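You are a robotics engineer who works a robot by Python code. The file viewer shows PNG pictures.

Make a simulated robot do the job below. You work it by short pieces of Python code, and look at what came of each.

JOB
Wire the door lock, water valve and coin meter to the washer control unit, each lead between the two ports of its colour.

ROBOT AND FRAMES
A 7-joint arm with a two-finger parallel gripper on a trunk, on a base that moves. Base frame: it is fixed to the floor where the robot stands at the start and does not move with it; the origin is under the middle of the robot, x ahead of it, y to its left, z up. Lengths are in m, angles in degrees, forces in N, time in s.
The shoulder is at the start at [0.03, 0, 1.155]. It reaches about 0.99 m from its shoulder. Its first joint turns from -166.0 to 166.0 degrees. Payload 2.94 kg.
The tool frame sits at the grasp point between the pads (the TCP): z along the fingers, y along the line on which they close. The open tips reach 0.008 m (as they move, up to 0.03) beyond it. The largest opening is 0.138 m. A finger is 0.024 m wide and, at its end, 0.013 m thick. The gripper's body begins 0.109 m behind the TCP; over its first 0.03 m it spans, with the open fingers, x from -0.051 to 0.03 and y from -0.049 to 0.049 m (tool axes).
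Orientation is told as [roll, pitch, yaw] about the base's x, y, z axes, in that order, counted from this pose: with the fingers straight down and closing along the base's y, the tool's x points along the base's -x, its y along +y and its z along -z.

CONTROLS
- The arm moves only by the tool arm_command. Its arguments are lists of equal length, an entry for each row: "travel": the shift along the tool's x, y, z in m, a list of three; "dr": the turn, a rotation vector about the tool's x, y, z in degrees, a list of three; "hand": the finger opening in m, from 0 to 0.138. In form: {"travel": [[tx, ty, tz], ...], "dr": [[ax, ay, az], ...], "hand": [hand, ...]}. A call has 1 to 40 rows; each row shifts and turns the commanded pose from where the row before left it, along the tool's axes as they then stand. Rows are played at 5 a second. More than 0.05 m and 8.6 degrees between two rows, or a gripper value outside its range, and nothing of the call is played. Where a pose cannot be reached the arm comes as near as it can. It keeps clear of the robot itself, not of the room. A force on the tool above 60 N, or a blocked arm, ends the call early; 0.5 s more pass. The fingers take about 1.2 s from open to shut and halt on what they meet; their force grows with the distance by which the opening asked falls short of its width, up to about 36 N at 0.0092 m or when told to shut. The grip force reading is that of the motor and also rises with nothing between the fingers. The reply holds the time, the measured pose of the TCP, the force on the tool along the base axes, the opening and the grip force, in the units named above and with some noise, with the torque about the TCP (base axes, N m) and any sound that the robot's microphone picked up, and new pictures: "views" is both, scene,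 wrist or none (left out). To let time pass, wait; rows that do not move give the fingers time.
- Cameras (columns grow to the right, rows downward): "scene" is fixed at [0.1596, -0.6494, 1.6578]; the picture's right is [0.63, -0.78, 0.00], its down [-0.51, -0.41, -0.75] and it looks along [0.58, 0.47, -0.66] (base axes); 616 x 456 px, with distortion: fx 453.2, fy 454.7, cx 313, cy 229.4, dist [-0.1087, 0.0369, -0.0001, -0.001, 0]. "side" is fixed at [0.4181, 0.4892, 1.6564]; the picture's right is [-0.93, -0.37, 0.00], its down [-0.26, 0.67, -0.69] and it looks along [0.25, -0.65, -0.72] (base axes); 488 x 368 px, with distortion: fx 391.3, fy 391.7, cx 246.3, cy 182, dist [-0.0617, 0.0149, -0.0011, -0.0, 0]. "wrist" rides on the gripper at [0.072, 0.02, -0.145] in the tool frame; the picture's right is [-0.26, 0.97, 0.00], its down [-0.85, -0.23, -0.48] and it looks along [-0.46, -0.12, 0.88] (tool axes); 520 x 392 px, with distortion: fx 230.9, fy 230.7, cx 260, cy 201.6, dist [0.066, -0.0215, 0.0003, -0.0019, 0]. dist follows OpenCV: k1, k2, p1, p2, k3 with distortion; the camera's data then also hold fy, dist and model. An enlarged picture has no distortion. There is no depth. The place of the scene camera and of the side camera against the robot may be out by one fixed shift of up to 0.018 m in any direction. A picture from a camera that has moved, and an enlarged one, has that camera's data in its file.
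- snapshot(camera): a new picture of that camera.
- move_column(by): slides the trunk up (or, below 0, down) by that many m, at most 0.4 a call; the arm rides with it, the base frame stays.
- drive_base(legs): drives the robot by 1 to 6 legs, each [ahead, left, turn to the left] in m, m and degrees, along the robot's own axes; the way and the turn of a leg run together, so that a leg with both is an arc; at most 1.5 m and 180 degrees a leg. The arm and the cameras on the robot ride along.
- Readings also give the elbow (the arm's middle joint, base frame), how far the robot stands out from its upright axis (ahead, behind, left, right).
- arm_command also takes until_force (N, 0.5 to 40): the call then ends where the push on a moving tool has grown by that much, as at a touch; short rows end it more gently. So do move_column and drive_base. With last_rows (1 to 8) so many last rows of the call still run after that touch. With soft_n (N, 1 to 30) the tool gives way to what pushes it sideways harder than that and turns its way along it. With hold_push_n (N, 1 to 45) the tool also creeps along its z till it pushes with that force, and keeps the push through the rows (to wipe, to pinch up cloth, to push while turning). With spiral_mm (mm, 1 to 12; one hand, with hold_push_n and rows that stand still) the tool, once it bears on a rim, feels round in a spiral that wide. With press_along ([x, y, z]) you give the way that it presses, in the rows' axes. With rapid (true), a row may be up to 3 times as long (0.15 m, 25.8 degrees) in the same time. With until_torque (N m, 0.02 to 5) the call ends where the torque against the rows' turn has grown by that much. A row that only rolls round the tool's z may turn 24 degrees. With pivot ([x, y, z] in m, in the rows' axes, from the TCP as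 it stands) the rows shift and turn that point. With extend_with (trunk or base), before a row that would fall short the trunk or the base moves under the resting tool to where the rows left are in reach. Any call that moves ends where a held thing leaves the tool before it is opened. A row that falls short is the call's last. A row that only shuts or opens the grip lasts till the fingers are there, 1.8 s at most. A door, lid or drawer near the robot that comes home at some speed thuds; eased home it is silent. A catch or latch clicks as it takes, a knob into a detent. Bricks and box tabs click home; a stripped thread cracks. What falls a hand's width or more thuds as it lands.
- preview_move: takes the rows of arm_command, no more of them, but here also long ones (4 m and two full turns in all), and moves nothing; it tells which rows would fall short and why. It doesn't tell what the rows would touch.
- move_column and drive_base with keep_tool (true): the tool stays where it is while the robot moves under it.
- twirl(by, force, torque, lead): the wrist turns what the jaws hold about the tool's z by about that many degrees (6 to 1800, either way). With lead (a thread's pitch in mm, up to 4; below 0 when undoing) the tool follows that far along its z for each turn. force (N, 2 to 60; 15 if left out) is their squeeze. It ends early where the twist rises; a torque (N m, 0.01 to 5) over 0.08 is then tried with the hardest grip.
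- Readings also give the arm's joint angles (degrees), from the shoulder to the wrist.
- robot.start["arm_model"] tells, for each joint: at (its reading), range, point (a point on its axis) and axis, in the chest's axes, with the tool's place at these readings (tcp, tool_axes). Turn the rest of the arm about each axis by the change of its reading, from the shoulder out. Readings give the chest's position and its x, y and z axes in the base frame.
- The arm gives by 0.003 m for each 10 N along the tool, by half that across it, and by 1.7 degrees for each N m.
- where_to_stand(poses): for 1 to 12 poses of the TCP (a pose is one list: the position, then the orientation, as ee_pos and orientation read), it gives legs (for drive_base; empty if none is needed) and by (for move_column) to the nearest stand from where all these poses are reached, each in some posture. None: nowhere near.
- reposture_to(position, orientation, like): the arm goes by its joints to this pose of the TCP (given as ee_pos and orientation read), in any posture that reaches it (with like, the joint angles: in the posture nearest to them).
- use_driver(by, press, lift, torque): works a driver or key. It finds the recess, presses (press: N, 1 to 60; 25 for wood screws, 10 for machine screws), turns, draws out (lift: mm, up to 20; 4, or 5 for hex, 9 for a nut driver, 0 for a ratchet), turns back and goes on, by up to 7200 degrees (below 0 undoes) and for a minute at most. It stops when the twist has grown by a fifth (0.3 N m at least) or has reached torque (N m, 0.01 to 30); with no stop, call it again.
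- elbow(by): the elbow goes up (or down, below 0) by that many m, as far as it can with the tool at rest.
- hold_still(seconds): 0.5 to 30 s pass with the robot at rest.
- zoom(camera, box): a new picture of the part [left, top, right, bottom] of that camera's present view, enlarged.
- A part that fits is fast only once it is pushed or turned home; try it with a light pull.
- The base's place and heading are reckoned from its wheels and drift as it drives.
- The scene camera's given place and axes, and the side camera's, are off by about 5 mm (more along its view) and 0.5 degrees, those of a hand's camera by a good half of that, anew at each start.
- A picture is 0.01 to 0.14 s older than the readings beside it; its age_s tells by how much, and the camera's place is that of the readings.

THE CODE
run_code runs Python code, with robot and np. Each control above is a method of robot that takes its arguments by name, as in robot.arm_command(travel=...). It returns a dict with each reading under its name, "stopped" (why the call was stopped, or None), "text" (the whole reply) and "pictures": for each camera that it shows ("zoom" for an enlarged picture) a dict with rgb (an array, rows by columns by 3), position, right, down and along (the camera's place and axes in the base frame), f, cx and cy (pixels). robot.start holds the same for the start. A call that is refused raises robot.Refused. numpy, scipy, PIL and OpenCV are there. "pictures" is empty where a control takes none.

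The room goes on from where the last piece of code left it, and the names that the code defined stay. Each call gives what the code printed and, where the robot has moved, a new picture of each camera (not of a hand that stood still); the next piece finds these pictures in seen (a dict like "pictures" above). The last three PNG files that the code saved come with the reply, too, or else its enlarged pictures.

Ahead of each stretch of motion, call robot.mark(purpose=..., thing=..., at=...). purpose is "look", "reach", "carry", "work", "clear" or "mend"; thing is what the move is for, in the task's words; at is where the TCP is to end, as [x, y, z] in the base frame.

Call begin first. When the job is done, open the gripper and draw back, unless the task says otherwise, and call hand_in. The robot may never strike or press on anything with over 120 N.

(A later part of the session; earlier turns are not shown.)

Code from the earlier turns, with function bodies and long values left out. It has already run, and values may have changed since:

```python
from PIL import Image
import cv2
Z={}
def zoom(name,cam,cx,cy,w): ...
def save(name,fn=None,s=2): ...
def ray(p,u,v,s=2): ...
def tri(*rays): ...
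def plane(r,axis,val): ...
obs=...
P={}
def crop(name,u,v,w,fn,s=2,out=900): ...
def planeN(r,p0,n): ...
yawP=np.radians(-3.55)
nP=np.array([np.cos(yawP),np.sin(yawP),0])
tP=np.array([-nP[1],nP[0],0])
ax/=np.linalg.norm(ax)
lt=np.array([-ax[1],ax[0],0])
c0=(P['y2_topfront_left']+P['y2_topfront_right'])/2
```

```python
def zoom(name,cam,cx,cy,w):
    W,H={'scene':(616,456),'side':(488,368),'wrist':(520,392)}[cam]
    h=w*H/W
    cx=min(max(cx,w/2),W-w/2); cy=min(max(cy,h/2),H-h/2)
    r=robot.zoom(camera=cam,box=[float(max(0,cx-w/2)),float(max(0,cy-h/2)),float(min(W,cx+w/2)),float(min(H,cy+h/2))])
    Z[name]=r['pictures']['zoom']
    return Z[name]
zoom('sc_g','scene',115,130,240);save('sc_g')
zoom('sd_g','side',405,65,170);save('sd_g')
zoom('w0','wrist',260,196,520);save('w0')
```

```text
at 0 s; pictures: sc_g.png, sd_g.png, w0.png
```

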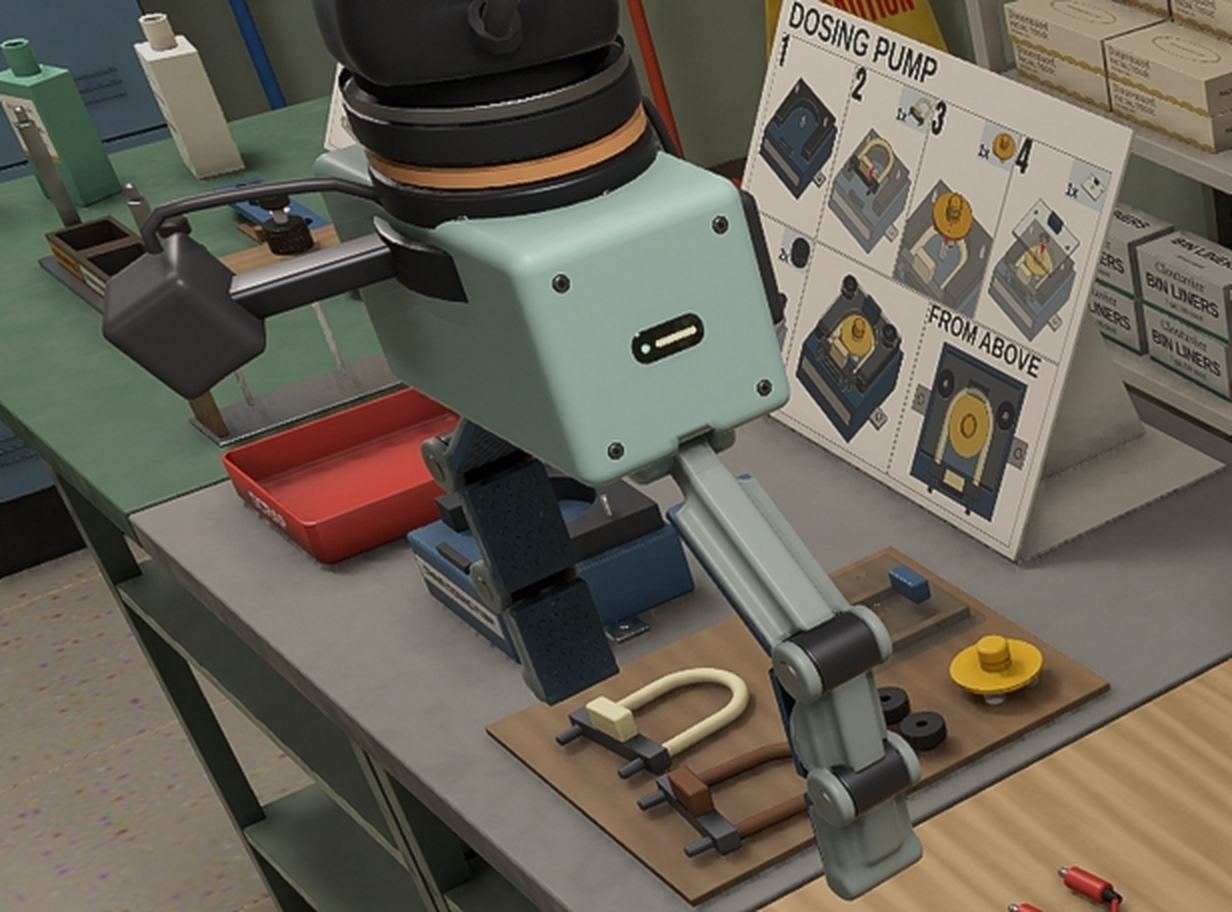

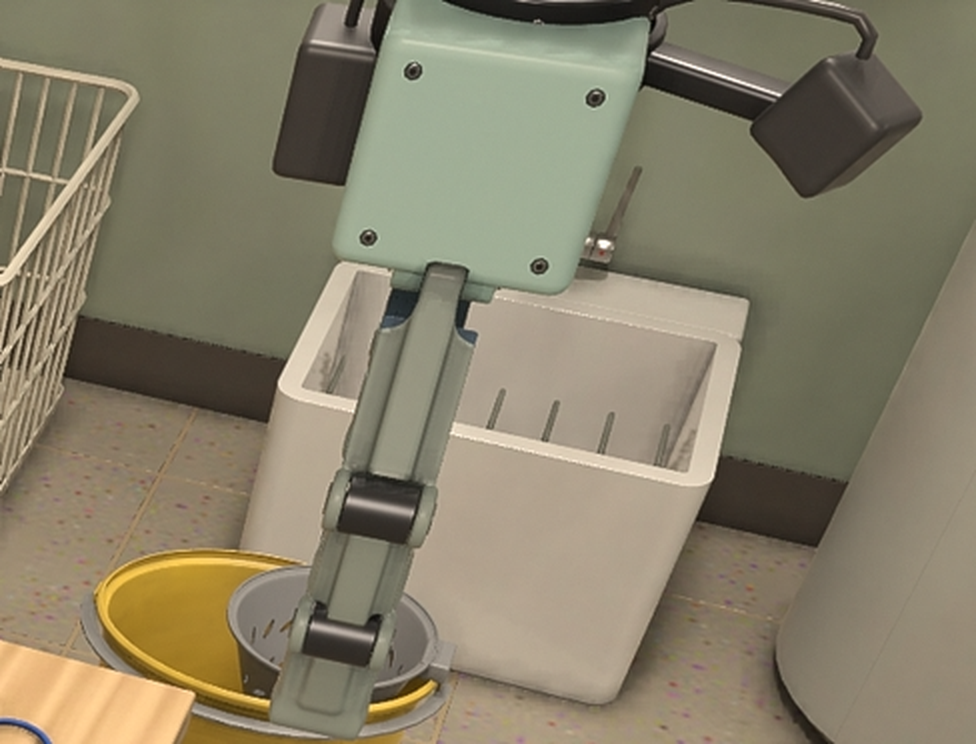

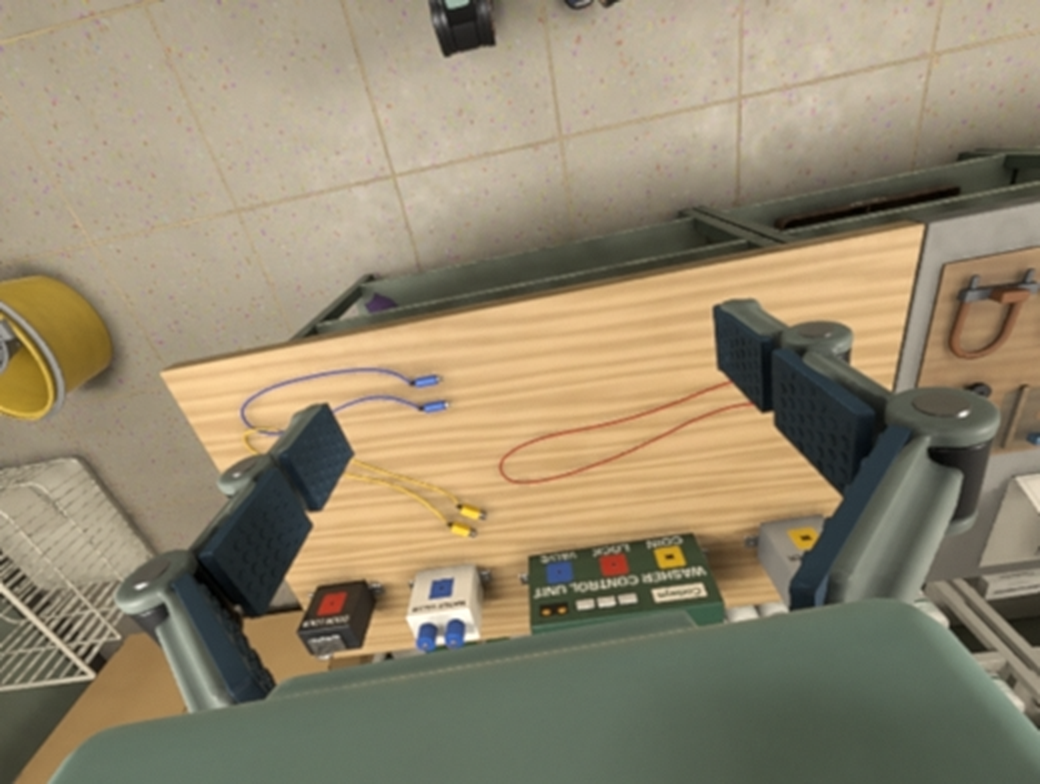

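```python
def proj(p,X):
    if isinstance(p,str): p=Z[p]
    X=np.asarray(X,float); D=X-np.array(p['position'])
    z=D@np.array(p['along']); x=D@np.array(p['right'])/z; y=D@np.array(p['down'])/z
    if p.get('dist') is not None:
        k1,k2,p1,p2,k3=p['dist']; r2=x*x+y*y; s=1+k1*r2+k2*r2*r2+k3*r2**3
        x,y=x*s+2*p1*x*y+p2*(r2+2*x*x), y*s+p1*(r2+2*y*y)+2*p2*x*y
    return np.stack([p['f']*x+p['cx'],p.get('fy',p['f'])*y+p['cy']],-1)
def topmap(p,fn,z=0.855,x0=0.45,x1=1.05,y0=-0.75,y1=0.35,res=0.001,grid=True):
    if isinstance(p,str): p=Z[p]
    xs=np.arange(x1,x0,-res); ys=np.arange(y1,y0,-res)
    XX,YY=np.meshgrid(xs,ys,indexing='ij')
    uv=proj(p,np.stack([XX,YY,np.full_like(XX,z)],-1)).astype(np.float32)
    im=cv2.remap(p['rgb'],uv[...,0],uv[...,1],cv2.INTER_CUBIC).copy()
    if grid:
        for x in np.arange(np.ceil(x0*10)/10,x1,0.1):
            r=int((x1-x)/res); cv2.line(im,(0,r),(im.shape[1],r),(255,255,255),1); cv2.putText(im,'%.1f'%x,(2,r-2),0,0.45,(0,0,0),1)
        for y in np.arange(np.ceil(y0*10)/10,y1,0.1):
            c=int((y1-y)/res); cv2.line(im,(c,0),(c,im.shape[0]),(255,255,255),1); cv2.putText(im,'%.1f'%y,(c+2,im.shape[0]-4),0,0.45,(0,0,0),1)
    Image.fromarray(im).save(fn); return im
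topmap(robot.start['pictures']['scene'],'map0.png')
zoom('sc_loop','scene',400,400,110);save('sc_loop')
zoom('w0a','wrist',290,285,170);save('w0a')
```

```text
at 0 s; pictures: map0.png, sc_loop.png, w0a.png
```

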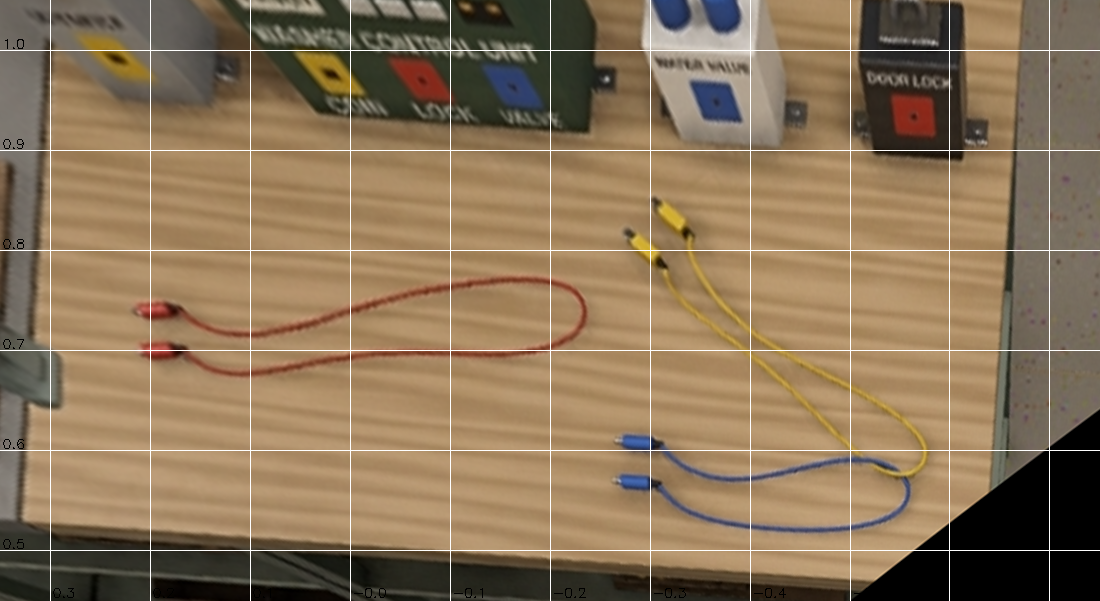

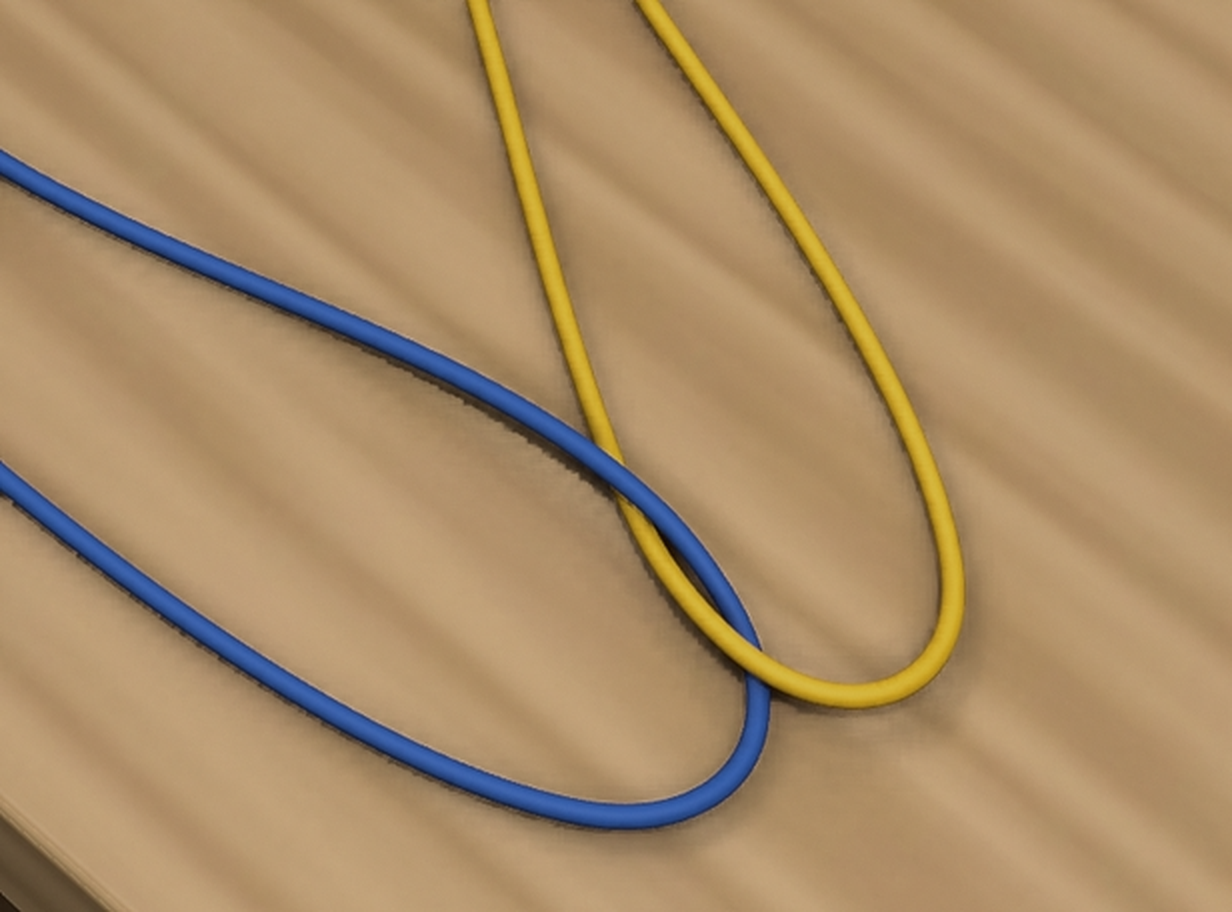

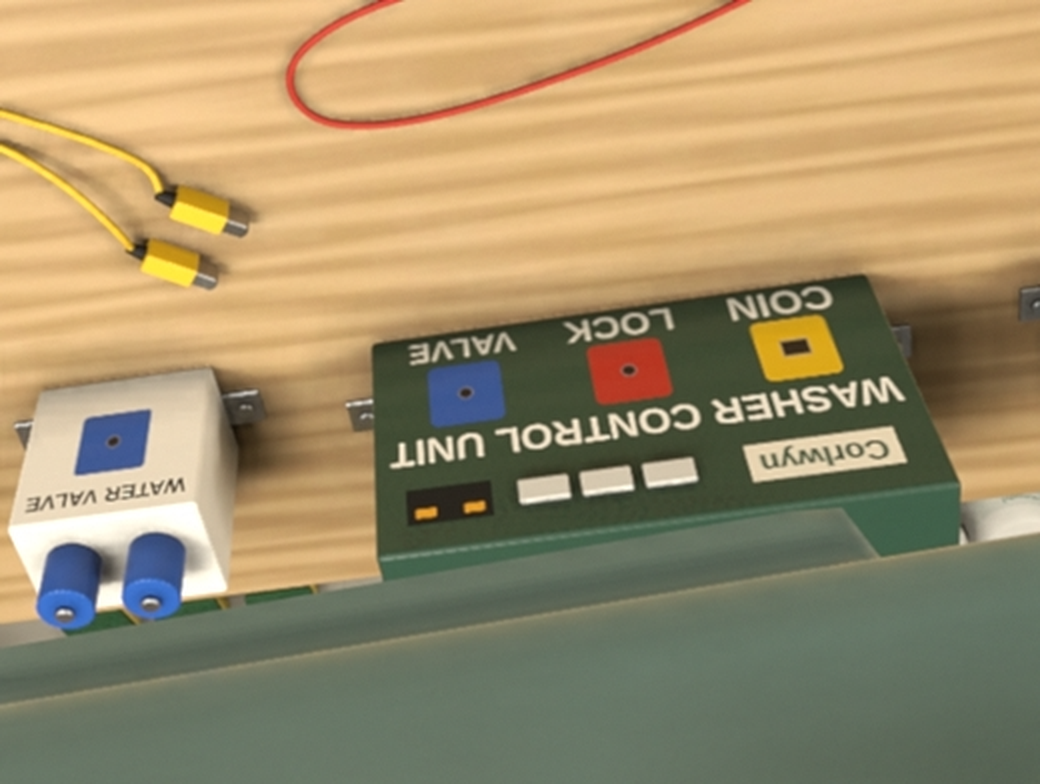

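```python
from scipy.spatial.transform import Rotation as Rot
R0=np.diag([-1.,1,-1])
def Rrpy(o): return Rot.from_euler('xyz',o,degrees=True).as_matrix()@R0
def rpy(R): return Rot.from_matrix(R@R0.T).as_euler('xyz',degrees=True)
for uv in [(163,373),(540,298),(920,224)]:
    print('edge',plane(ray('w0',*uv),2,0.855).round(3))
print('wheel',plane(ray('w0',466,52),2,0.05).round(3), plane(ray(robot.start['pictures']['side'],398,325,s=1),2,0.07).round(3),plane(ray(robot.start['pictures']['scene'],95,445,s=1),2,0.07).round(3))
for k,uv in dict(cuY=(796,347),cuR=(628,370),cuB=(466,392),valve=(113,441)).items():
    o,d=ray('w0a',*uv); D=P[k]-o; print(k,(d*(D@d)-D).round(4))
poses=[[0.735,0.18,0.885,0,-18,96],[0.90,-0.103,0.92,0,-18,-3.5],[0.87,-0.567,0.92,0,-18,-3.5],[0.905,-0.018,0.92,0,-18,-3.5],[0.57,-0.29,0.885,0,-18,87],[0.82,-0.33,0.885,0,-18,49]]
print(robot.where_to_stand(poses=poses)['text'])
print(robot.where_to_stand(poses=poses+[[0.918,0.182,0.92,0,-18,-3.5]])['text'])
```

```text
edge [ 0.457 -0.605  0.855]
edge [ 0.488 -0.109  0.855]
edge [0.517 0.32  0.855]
wheel [ 0.11  -0.159  0.05 ] [ 0.075 -0.387  0.07 ] [0.182 0.363 0.07 ]
cuY [-0.0106  0.0076 -0.0107]
cuR [-0.01    0.0074 -0.0112]
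cuB [-0.0096  0.0081 -0.0119]
valve [-0.0084  0.0075 -0.0129]
legs: [[0.225, -0.15, 0.0]]
by: 0.0
legs: [[0.225, -0.15, 0.0]]
by: 0.0
at 0 s; pictures: scene, wrist, side
```

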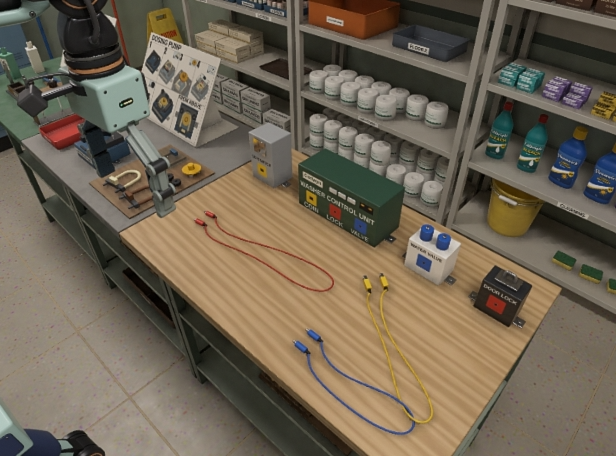

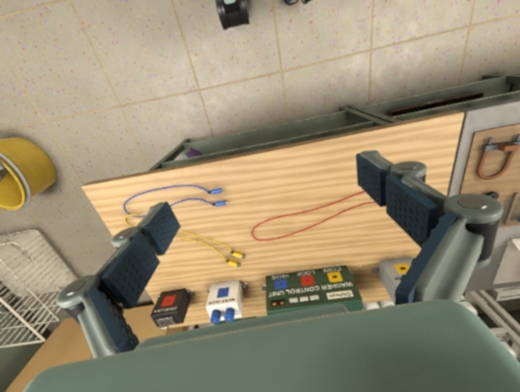

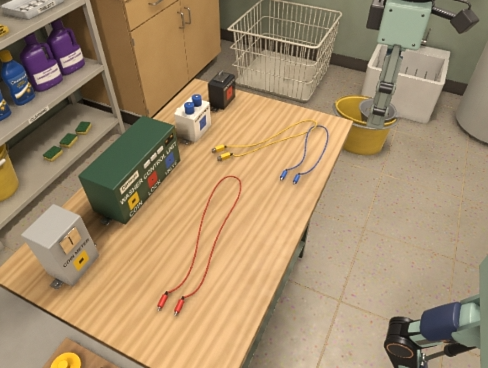

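```python
S=robot.start['pictures']
print(tri(ray(S['side'],398,340,s=1),ray(S['scene'],90,447,s=1),ray('w0',463,30)))
zoom('t1','side',428,320,120);save('t1')
zoom('t2','wrist',262,40,130);save('t2')
zoom('t3','scene',120,380,240);save('t3')
```

```text
(array([ 0.18173337, -0.05970293,  0.67340909]), [np.float64(0.04408708187855553), np.float64(0.040336633683223655), np.float64(0.06626318076899619)])
at 0 s; pictures: t1.png, t2.png, t3.png
```

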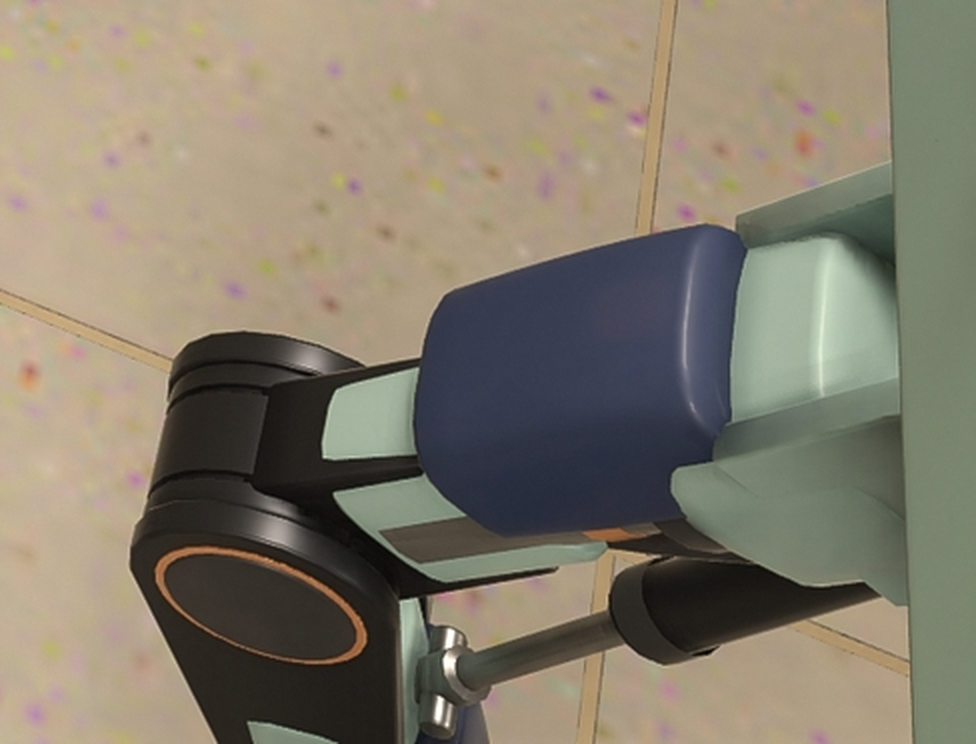

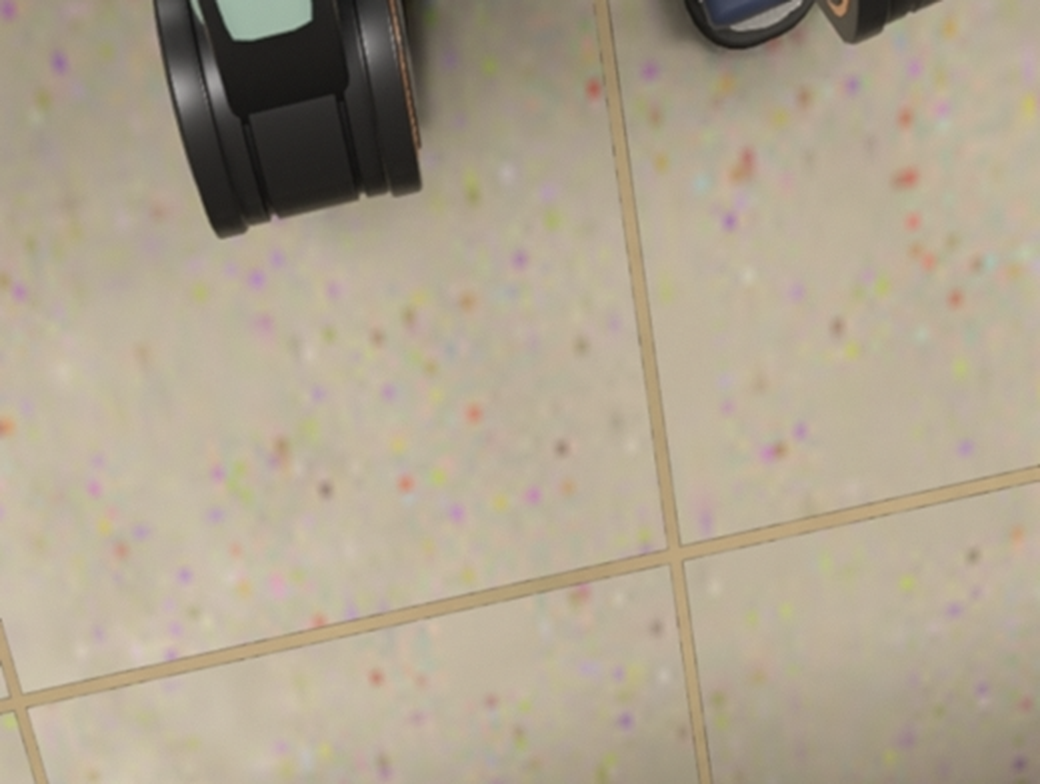

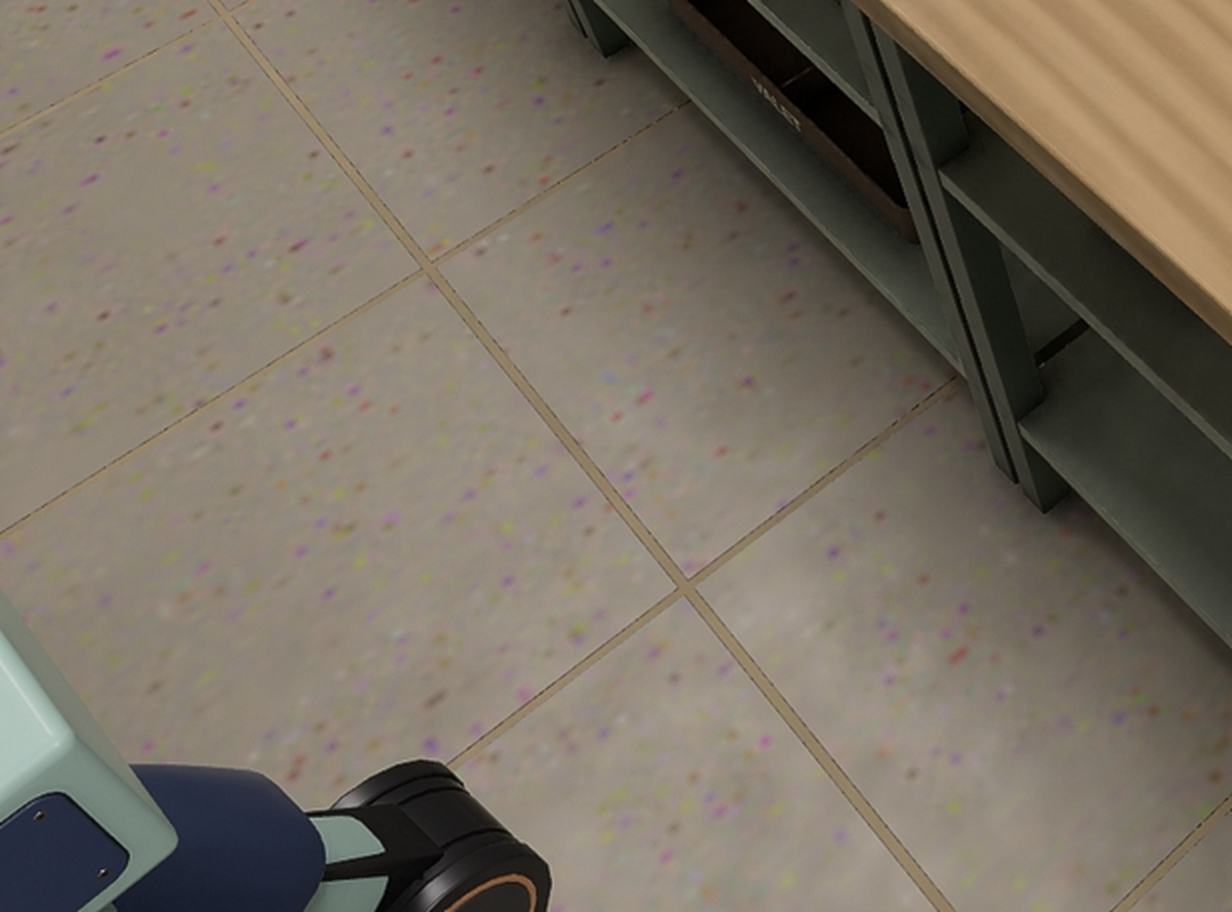

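```python
from scipy.spatial.transform import Slerp
ST={}
def upd(r,show=True):
    ST['r']=r; ST['p']=np.array(r['ee_pos']); ST['R']=Rrpy(r['orientation'])
    if show: print({k:r.get(k) for k in ('t','stopped','ee_pos','orientation','force','ft_torque','gripper_width','finger_force','joint angles')})
    return r
# extra start views of the hand for calibration (robot stands)
zoom('w0b','wrist',200,200,100); zoom('w0c','wrist',170,300,100); zoom('w0d','wrist',400,270,100)
HAND0=(np.array(robot.start['ee_pos']),Rrpy(robot.start['orientation']))
robot.mark(purpose='reach',thing='red lead (door lock), first plug',at=[0.577,-0.294,1.274])
r=upd(robot.drive_base(legs=[[0.18,-0.18,0]]))
print(r['text'])
```

```text
{'t': 2.3, 'stopped': None, 'ee_pos': [0.5836, -0.2916, 1.2758], 'orientation': [0.0, -0.1, 0.7], 'force': [0.3, -0.9, 0.8], 'ft_torque': [0.01, -0.03, -0.02], 'gripper_width': 0.1377, 'finger_force': 0.0, 'joint angles': [15.3, 0.0, -2.0, 90.3, 0.0, 89.7, -17.3]}
t: 2.3
ee_pos: [0.5836, -0.2916, 1.2758]
orientation: [0.0, -0.1, 0.7]
force: [0.3, -0.9, 0.8]
ft_torque: [0.01, -0.03, -0.02]
gripper_width: 0.1377
finger_force: 0.0
joint angles: [15.3, 0.0, -2.0, 90.3, 0.0, 89.7, -17.3]
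elbow: [0.2503, -0.1906, 1.5174]
trunk travel left (down, up): [-0.375, 0.079]
robot x, y, heading: [0.1821, -0.1796, 0.7]
stands out: [0.448, 0.283, 0.283, 0.283]
chest position: [0.1854, -0.1822, 1.1543]
chest axes: [[0.9999, 0.0117, 0.0004], [-0.0117, 0.9999, -0.0002], [-0.0004, 0.0002, 1.0]]
at 2 s; pictures: scene, wrist, side, 028_zoom.png, 029_zoom.png, 030_zoom.png
```

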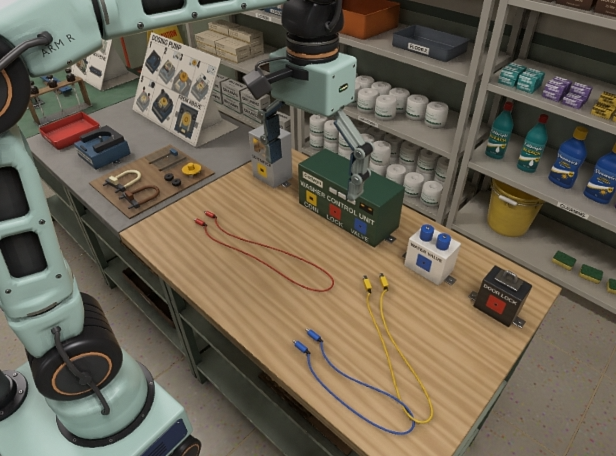

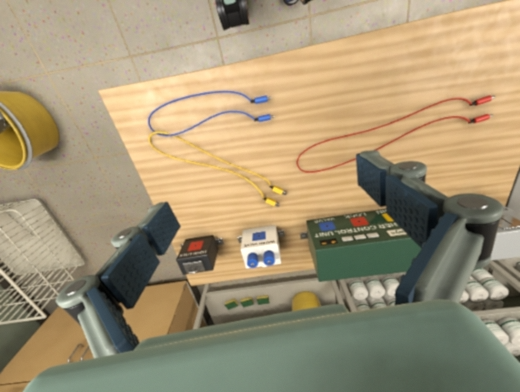

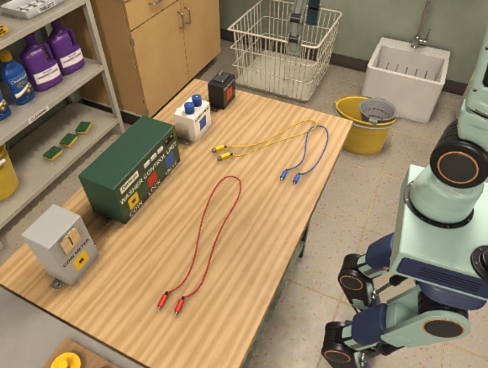

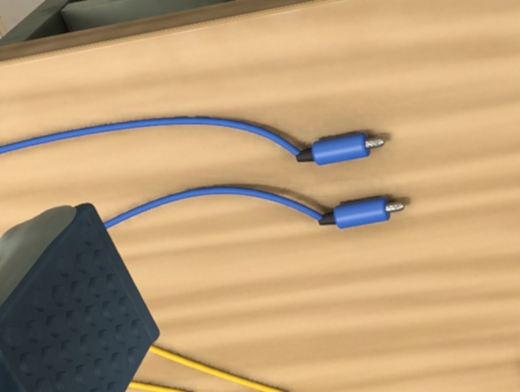

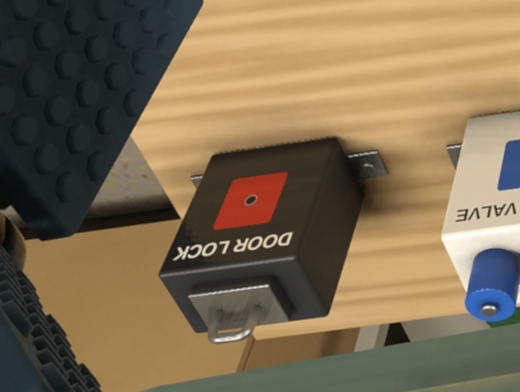

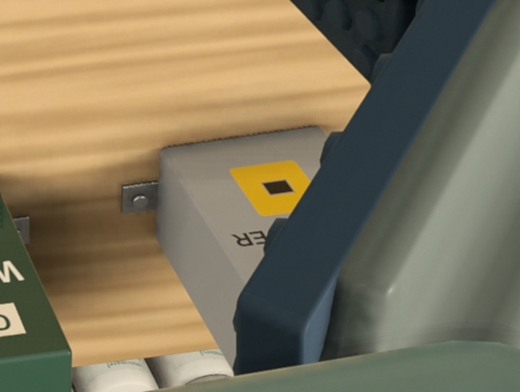

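```python
HP={}
def wz(name,cx,cy,w=87):
    zoom(name,'wrist',cx,cy,w); HP[name]=(ST['p'].copy(),ST['R'].copy())
def sheet(names,fn,cols=2,s=1):
    ims=[Image.fromarray(Z[n]['rgb']) for n in names]
    W=max(i.width for i in ims)*s;H=max(i.height for i in ims)*s
    out=Image.new('RGB',(W*cols,H*((len(ims)+cols-1)//cols)))
    for k,i in enumerate(ims): out.paste(i.resize((i.width*s,i.height*s),Image.LANCZOS),((k%cols)*W,(k//cols)*H))
    out.save(fn)
wz('w1_r',475,110);wz('w1_b',262,108);wz('w1_y',272,208);wz('w1_cu',345,225);wz('w1_l',228,240,100)
sheet(['w1_r','w1_b','w1_y','w1_cu'],'a.png')
sheet(['w1_l'],'b.png',cols=1)
zoom('sc_g1','scene',320,130,210);HP['sc_g1']=(ST['p'].copy(),ST['R'].copy());save('sc_g1','c.png')
print({k:v for k,v in Z['w1_r'].items() if k!='rgb'})
```

```text
{'position': array([ 0.5108, -0.2719,  1.4195]), 'right': array([2.502e-01, 9.682e-01, 1.000e-04]), 'down': array([ 0.8519, -0.2201,  0.4752]), 'along': array([ 0.4602, -0.1187, -0.8799]), 'f': 1415.3, 'cx': -1009.0, 'cy': 737.3, 'age_s': 0.075}
at 2 s; pictures: a.png, b.png, c.png
```

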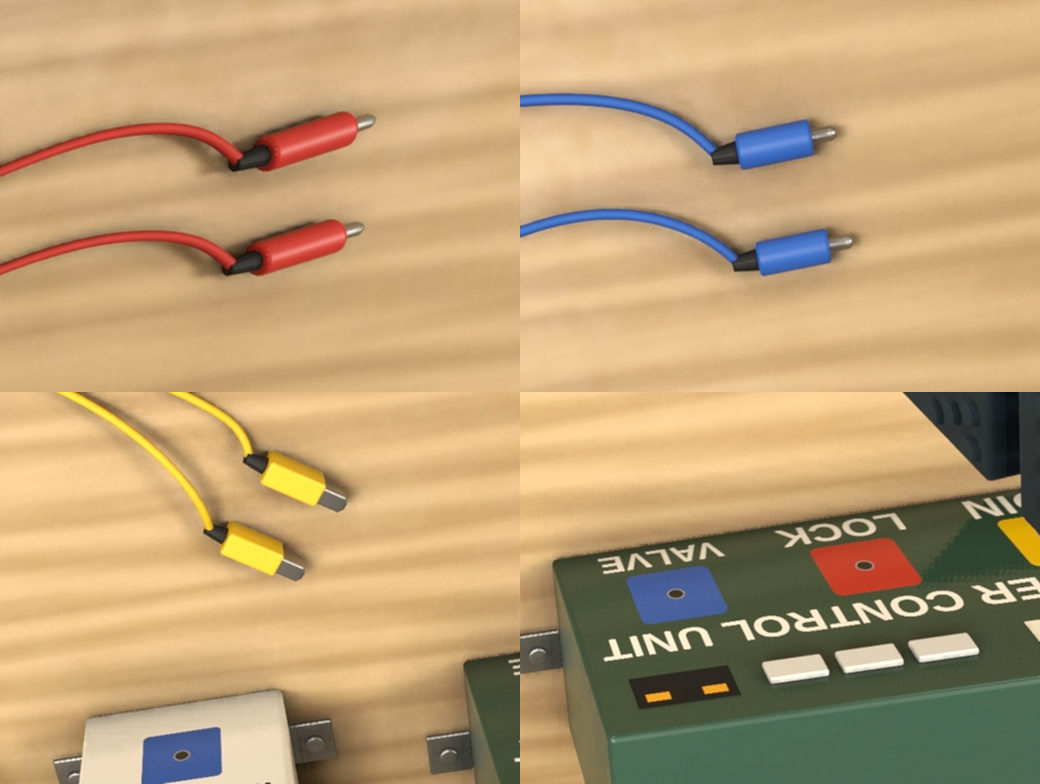

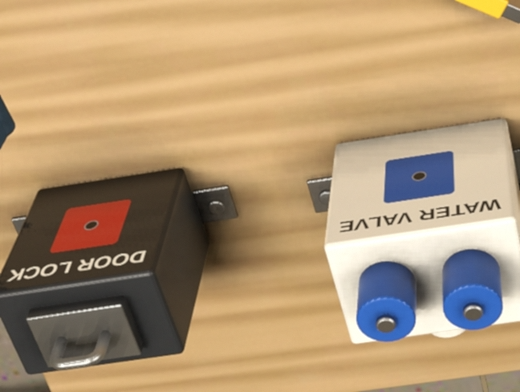

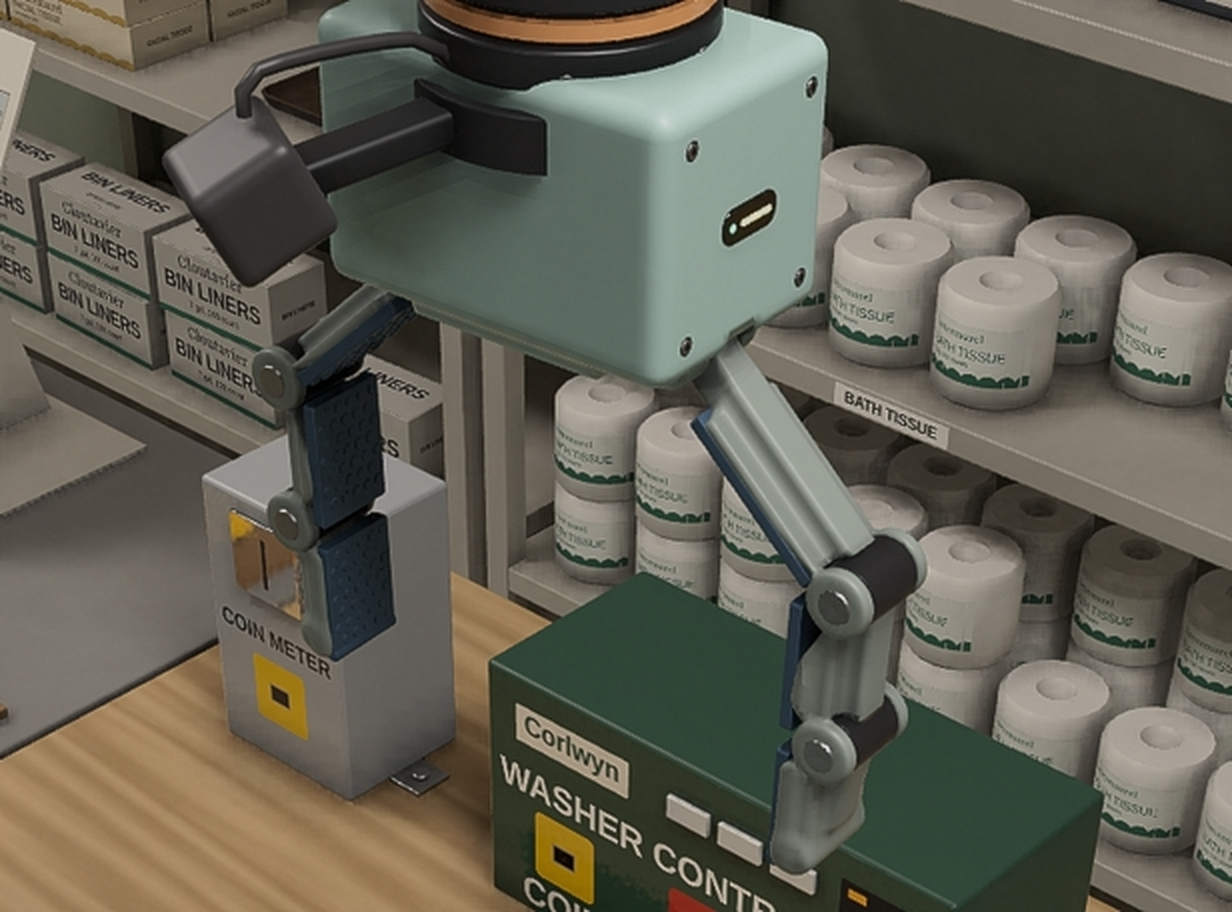

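```python
from scipy.optimize import least_squares
CAM={}
def camof(n):
    return 'scene' if n.startswith('sc') else 'side' if n.startswith('sd') else 'wrist'
for n in ['w0','w0a','w0b','w0c','w0d','sc_g','sd_g']: HP[n]=HAND0
EP0={'w0','w0a','w0b','w0c','w0d','sc_g','sd_g'}
OBS=[]  # pic, point, u, v, s, sigma(px of that scale)
def ob(pic,pt,u,v,s=2,sg=1.5): OBS.append((pic,pt,u,v,s,sg))
for k,(a,b) in obs.items():
    sg=1.2 if k in('coin','cuY','cuR','cuB','valve','lock') else 3
    for o in (a,b): ob(o[0],k,o[1],o[2],2,sg)
for k,uv in dict(cuY=(796,347),cuR=(628,370),cuB=(466,392),valve=(113,441)).items(): ob('w0a',k,*uv,2,1.2)
ob('w0c','lock',250,201,1,1);ob('w0d','coin',277,187,1,1)
for pic,d in {'w0b':dict(b2tip=(381,142),b2end=(299,156),b1tip=(401,206),b1end=(321,219)),
 'w1_r':dict(r2tip=(372,120),r2end=(233,165),r1tip=(361,228),r1end=(226,268)),
 'w1_b':dict(b2tip=(313,132),b2end=(194,157),b1tip=(330,241),b1end=(215,264)),
 'w1_y':dict(y2end=(246,67),y1end=(207,139))}.items():
    for k,uv in d.items(): ob(pic,k,*uv,1,2)
ob('w1_y','valve',181,363,1,1);ob('w1_cu','cuB',156,202,1,1);ob('w1_cu','cuR',344,173,1,1);ob('w1_l','lock',91,225,1,1);ob('w1_l','valve',419,176,1,1)
for pic,sy,l in [('sc_g','-',[(561,284),(720,225),(616,451),(765,387)]),('sc_g1','-',[(692,151),(811,87),(685,346),(800,275)]),('sd_g','+',[(596,98),(413,71),(539,266),(368,237)])]:
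    for nm,uv in zip(['tr','tf','br','bf'],l): ob(pic,'@'+sy+nm,*uv,2,1.5)
CAL={'scene':np.zeros(6),'side':np.zeros(6),'wrist':np.zeros(6),'ep':np.zeros(3),'scr':np.array([0.022,-0.022,0.049,-0.17,-0.125])}
TP={}   # tool-fixed points by name (start with '#')
def epT(C):
    return Rot.from_euler('z',C['ep'][2]).as_matrix(),np.array([C['ep'][0],C['ep'][1],0])
def hand(n,C=None):
    C=C or CAL; p,R=HP[n]
    if n in EP0:
        Re,te=epT(C); return Re@p+te,Re@R
    return p,R
def campose(n,C=None):
    C=C or CAL; p=Z[n]; c=camof(n); d=C[c]
    o=np.array(p['position']); M=np.stack([p['right'],p['down'],p['along']],1)
    U,_,Vt=np.linalg.svd(M); M=U@Vt
    if c=='wrist':
        R=HP[n][1]; o=o+R@d[:3]; M=M@Rot.from_rotvec(d[3:]).as_matrix()
        if n in EP0:
            Re,te=epT(C); o=Re@o+te; M=Re@M
    else:
        o=o+d[:3]; M=M@Rot.from_rotvec(d[3:]).as_matrix()
    return o,M
def cpic(n,C=None):
    o,M=campose(n,C); q=dict(Z[n]); q.update(position=o,right=M[:,0],down=M[:,1],along=M[:,2]); return q
def cray(n,u,v,s=2): return ray(cpic(n),u,v,s)
def cproj(n,X,s=2): return (proj(cpic(n),X)+0.5)*s-0.5
PORTS=['coin','cuY','cuR','cuB','valve','lock']
EXTRA=[]
def solve(verbose=True):
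    names=sorted({o[1] for o in OBS if o[1][0] not in '@'})
    pics=sorted({o[0] for o in OBS})
    keys=list(CAL)
    for n in names:
        if n not in P:
            if n[0]=='#': P[n]=np.array([0,0,0.02])
            else: P[n]=tri(*[cray(o[0],o[2],o[3],o[4]) for o in OBS if o[1]==n])[0]
    x0=np.concatenate([CAL[k] for k in keys]+[P[n] for n in names])
    def unpack(x):
        C={};i=0
        for k in keys: C[k]=x[i:i+len(CAL[k])]; i+=len(CAL[k])
        return C,{n:x[i+3*j:i+3*j+3] for j,n in enumerate(names)}
    def res(x):
        C,Q=unpack(x); cp={n:cpic(n,C) for n in pics}; out=[]
        for pic,pt,u,v,s,sg in OBS:
            if pt[0]=='@':
                a=C['scr']; L=np.array([a[0] if pt[3]=='r' else a[1],a[2]*(1 if pt[1]=='+' else -1),a[3] if pt[2]=='t' else a[4]])
                p,R=hand(pic,C); X=p+R@L
            elif pt[0]=='#':
                p,R=hand(pic,C); X=p+R@Q[pt]
            else: X=Q[pt]
            out+=list((((proj(cp[pic],X)+0.5)*s-0.5)-[u,v])/sg)
        out+=list((C['scene'][:3]+C['side'][:3])/2/0.013)+list((C['scene'][:3]-C['side'][:3])/0.007)
        out+=list(C['scene'][3:]/0.006)+list(C['side'][3:]/0.006)+list(C['wrist'][:3]/0.002)+list(C['wrist'][3:]/0.004)
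        out+=list(C['ep']/[0.006,0.006,0.012])
        out+=[(C['scr'][0]+C['scr'][1])/0.001,(C['scr'][2]-0.049)/0.001]
        zm=np.mean([Q[k][2] for k in PORTS]); out+=[(Q[k][2]-zm)/0.0003 for k in PORTS]
        pl=[k for k in ['r1tip','r1end','r2tip','r2end','b1tip','b1end','b2tip','b2end']]
        zm=np.mean([Q[k][2] for k in pl]); out+=[(Q[k][2]-zm)/0.0006 for k in pl]
        for f in EXTRA: out+=list(f(C,Q))
        return np.array(out)
    s=least_squares(res,x0,loss='soft_l1',f_scale=2,x_scale=0.001)
    C,Q=unpack(s.x); CAL.update(C); P.update(Q)
    cov=np.linalg.pinv(s.jac.T@s.jac); _,SD=unpack(np.sqrt(np.diag(cov)))
    if verbose:
        print('cost',round(s.cost,1),'n',len(s.fun))
        for k in ('scene','side','wrist'): print(k,(CAL[k][:3]*1e3).round(1),np.degrees(CAL[k][3:]).round(2))
        print('ep',CAL['ep'].round(4),'scr',CAL['scr'].round(4))
        for i,o in enumerate(OBS):
            e=s.fun[2*i:2*i+2]
            if np.abs(e).max()>2.5: print('  big',o[:2],(e*o[5]).round(1))
    return SD
SD=solve()
for k in PORTS+['r1tip','r1end','r2tip','r2end','b1tip','b1end','b2tip','b2end','y1end','y2end','coin_bl','lock_bl']: print(k,P[k].round(4),(SD[k]*1e3).round(1))
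```

```text
cost 16.6 n 255
scene [-6.6  9.4 -8.4] [-0.2   0.19 -0.09]
side [-11.6   9.3  -5.1] [-0.01  0.03  0.16]
wrist [ 0.5 -1.2 -0.2] [-0.26 -0.11 -0.04]
ep [-0.0011  0.0015 -0.0024] scr [ 0.0211 -0.0212  0.0489 -0.1627 -0.1206]
coin [0.9376 0.1854 0.8878] [2.7 3.1 3.9]
cuY [ 0.9235 -0.0157  0.8881] [2.4 2.1 3.9]
cuR [ 0.9177 -0.1012  0.8879] [2.3 1.8 3.9]
cuB [ 0.9118 -0.1866  0.888 ] [2.2 1.5 3.9]
valve [ 0.8985 -0.378   0.8881] [2.2 1.4 3.9]
lock [ 0.8857 -0.5642  0.888 ] [2.2 2.  3.9]
r1tip [0.7268 0.2111 0.8493] [1.9 3.2 4. ]
r1end [0.7311 0.1648 0.8489] [1.9 2.9 4. ]
r2tip [0.6867 0.2077 0.8493] [1.8 3.1 4. ]
r2end [0.6912 0.1614 0.8489] [1.7 2.9 4. ]
b1tip [ 0.6    -0.2642  0.8489] [1.1 1.1 4. ]
b1end [ 0.5973 -0.3102  0.8489] [1.1 1.1 4. ]
b2tip [ 0.5608 -0.2616  0.8489] [1.  1.1 4. ]
b2end [ 0.5579 -0.3078  0.8489] [1. 1. 4.]
y1end [ 0.8025 -0.3413  0.8502] [1.8 1.3 4.1]
y2end [ 0.7712 -0.3149  0.8506] [1.6 1.2 4.1]
coin_bl [0.9429 0.2328 0.8429] [3.  3.4 4.3]
lock_bl [ 0.8904 -0.5208  0.8438] [2.4 2.  4.3]
at 2 s; pictures: none, as the robot has not moved
```

```python
def Rt(yaw,phi,roll=0): return Rrpy([roll,-phi,yaw])
def bez(C,s):
    C=[np.array(c,float) for c in C]
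    while len(C)>1: C=[a*(1-s)+b*s for a,b in zip(C[:-1],C[1:])]
    return C[0]
def sm(x): x=np.clip(x,0,1); return x*x*(3-2*x)
def torows(poses,hands,p0=None,R0_=None):
    p=ST['p'] if p0 is None else p0; R=ST['R'] if R0_ is None else R0_
    T=[];D=[]
    for q,Q in poses:
        T.append((R.T@(q-p)).tolist()); D.append(Rot.from_matrix(R.T@Q).as_rotvec(degrees=True).tolist()); p,R=q,Q
    return dict(travel=T,dr=D,hand=[float(h) for h in hands])
def plan(ctrl,R1,hand,vmax=0.042,wmax=7.5,rs=(0,1),hs=None,nmin=2,p0=None,Ra=None,h0=None):
    p0=ST['p'] if p0 is None else p0; Ra=ST['R'] if Ra is None else Ra
    C=[p0]+list(ctrl)
    ss=np.linspace(0,1,401); pts=np.array([bez(C,s) for s in ss])
    L=np.r_[0,np.cumsum(np.linalg.norm(np.diff(pts,axis=0),axis=1))]
    e0=rpy(Ra); e1=rpy(R1)
    fr=L/L[-1] if L[-1]>1e-6 else ss
    w=np.clip((fr-rs[0])/(rs[1]-rs[0]),0,1); 
    if rs!=(0,1): w=0.5*w+0.5*sm(w)
    ang=np.linalg.norm(e1-e0)
    dc=np.maximum(np.diff(L)/vmax,np.diff(w)*ang/wmax)+1e-9
    cost=np.r_[0,np.cumsum(dc)]
    N=max(nmin,int(np.ceil(cost[-1]+ (2.0 if cost[-1]>2 else 0.5*cost[-1]))))
    k=np.arange(N)+0.5; v=np.minimum(1,np.minimum(k,N-k)/2.0); u=np.cumsum(v)/v.sum()*cost[-1]
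    poses=[];hands=[]
    for i,c in enumerate(u):
        s=np.interp(c,cost,ss); ww=np.interp(c,cost,w)
        poses.append((bez(C,s),Rrpy(e0+(e1-e0)*ww)))
        if hs is None: hands.append(hand)
        else: hands.append(h0+(hand-h0)*np.clip((np.interp(c,cost,fr)-hs[0])/(hs[1]-hs[0]),0,1))
    return poses,hands
def run(poses,hands,show=True,**kw):
    rows=torows(poses,hands)
    r=upd(robot.arm_command(**rows,**kw),show)
    ST['cmd']=poses[-1]
    if show: print('err mm',((ST['p']-poses[-1][0])*1e3).round(1),'deg',Rot.from_matrix(ST['R']@poses[-1][1].T).as_rotvec(degrees=True).round(2))
    return r
def preview(poses,hands): print(robot.preview_move(**torows(poses,hands))['text'])
def plugaxis(t,e):
    a=P[t]-P[e]; a[2]=0; a/=np.linalg.norm(a); return a,np.degrees(np.arctan2(a[1],a[0]))
a,yw=plugaxis('r1tip','r1end'); c=P['r1tip']-a*0.026
Rg=Rt(yw,20); pre=c-Rg[:,2]*0.10
print(yw,pre)
pl=plan([ST['p']+[0.06,0.2,-0.05],pre-Rg[:,2]*0.12,pre],Rg,0.032,rs=(0,0.9),hs=(0.1,0.7),h0=0.138)
print(len(pl[0])); preview(*pl)
robot.mark(purpose='reach',thing='red lead (door lock), first plug',at=pre.tolist())
r=run(*pl); print(r['text'])
```

```text
95.25046521061837 [0.73235465 0.15111662 0.94329799]
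18
every row is in reach
{'t': 6.2, 'stopped': None, 'ee_pos': [0.7327, 0.1486, 0.9403], 'orientation': [0.1, -20.1, 95.3], 'force': [1.3, 0.9, -0.5], 'ft_torque': [0.05, -0.03, 0.03], 'gripper_width': 0.0323, 'finger_force': 0.1, 'joint angles': [-8.5, 47.6, 23.5, 82.4, 2.7, 45.8, -72.7]}
err mm [ 0.3 -2.5 -3. ] deg [0.09 0.1  0.08]
t: 6.2
ee_pos: [0.7327, 0.1486, 0.9403]
orientation: [0.1, -20.1, 95.3]
force: [1.3, 0.9, -0.5]
ft_torque: [0.05, -0.03, 0.03]
gripper_width: 0.0323
finger_force: 0.1
joint angles: [-8.5, 47.6, 23.5, 82.4, 2.7, 45.8, -72.7]
elbow: [0.4953, -0.1247, 1.3727]
joints allow a turn about the tool's z of: [280.0, -140.0]
trunk travel left (down, up): [-0.375, 0.079]
robot x, y, heading: [0.1823, -0.1799, 0.7]
stands out: [0.611, 0.283, 0.347, 0.283]
chest position: [0.1856, -0.1833, 1.1534]
chest axes: [[0.9999, 0.0117, -0.0001], [-0.0117, 0.9999, 0.0], [0.0001, 0.0, 1.0]]
at 6 s; pictures: scene, wrist, side
```

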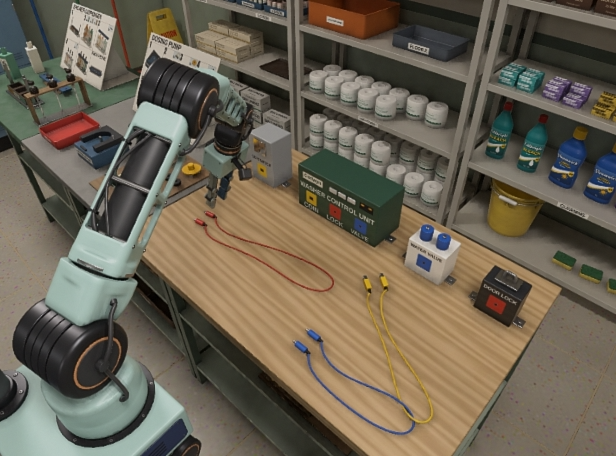

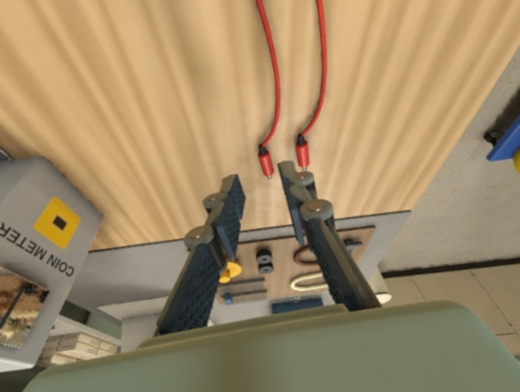

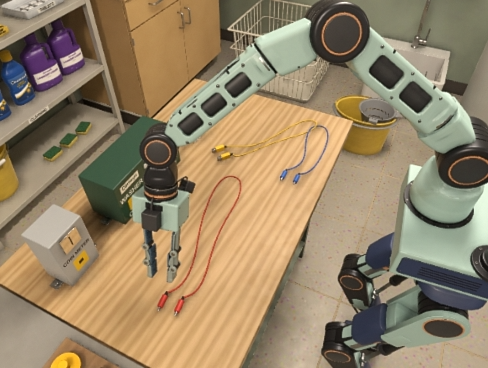

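```python
def fz(name,cam,X,w):
    uv=proj(seen[cam],X); zoom(name,cam,uv[0],uv[1],w); HP[name]=(ST['p'].copy(),ST['R'].copy())
wz('w2_r',272,172,100); wz('w2_c',58,222,87)
sheet(['w2_r'],'a.png',cols=1,s=2)
fz('sc_g2','scene',ST['p']+[0.005,-0.025,0.045],125);save('sc_g2','b.png')
fz('sd_g2','side',ST['p']+[0.005,-0.015,0.03],125);save('sd_g2','c.png')
def darkblob(name,u,v,r,s=1):
    im=Z[name]['rgb'].astype(float); u=(u+.5)/s-.5; v=(v+.5)/s-.5
    yy,xx=np.mgrid[:im.shape[0],:im.shape[1]]; d=np.hypot(xx-u,yy-v)
    bg=np.median(im[(d>r)&(d<r*1.25)],0); ch=bg-bg.mean()
    val=(im-im.mean(2,keepdims=True))@ch/(ch@ch)
    w=np.clip((0.8-val)/0.4,0,1)*(d<r)
    return ((w*xx).sum()/w.sum()+.5)*s-.5,((w*yy).sum()/w.sum()+.5)*s-.5,w.sum()
print(cproj('w2_c',P['coin'],1)); print(darkblob('w2_c',270,202,60))
print(robot.snapshot(camera='wrist')['text'])
```

```text
[243.57865757 170.89764458]
(np.float64(266.54519351149906), np.float64(199.56752111655794), np.float64(4849.668581528944))
taken
at 6 s; pictures: a.png, b.png, c.png
```

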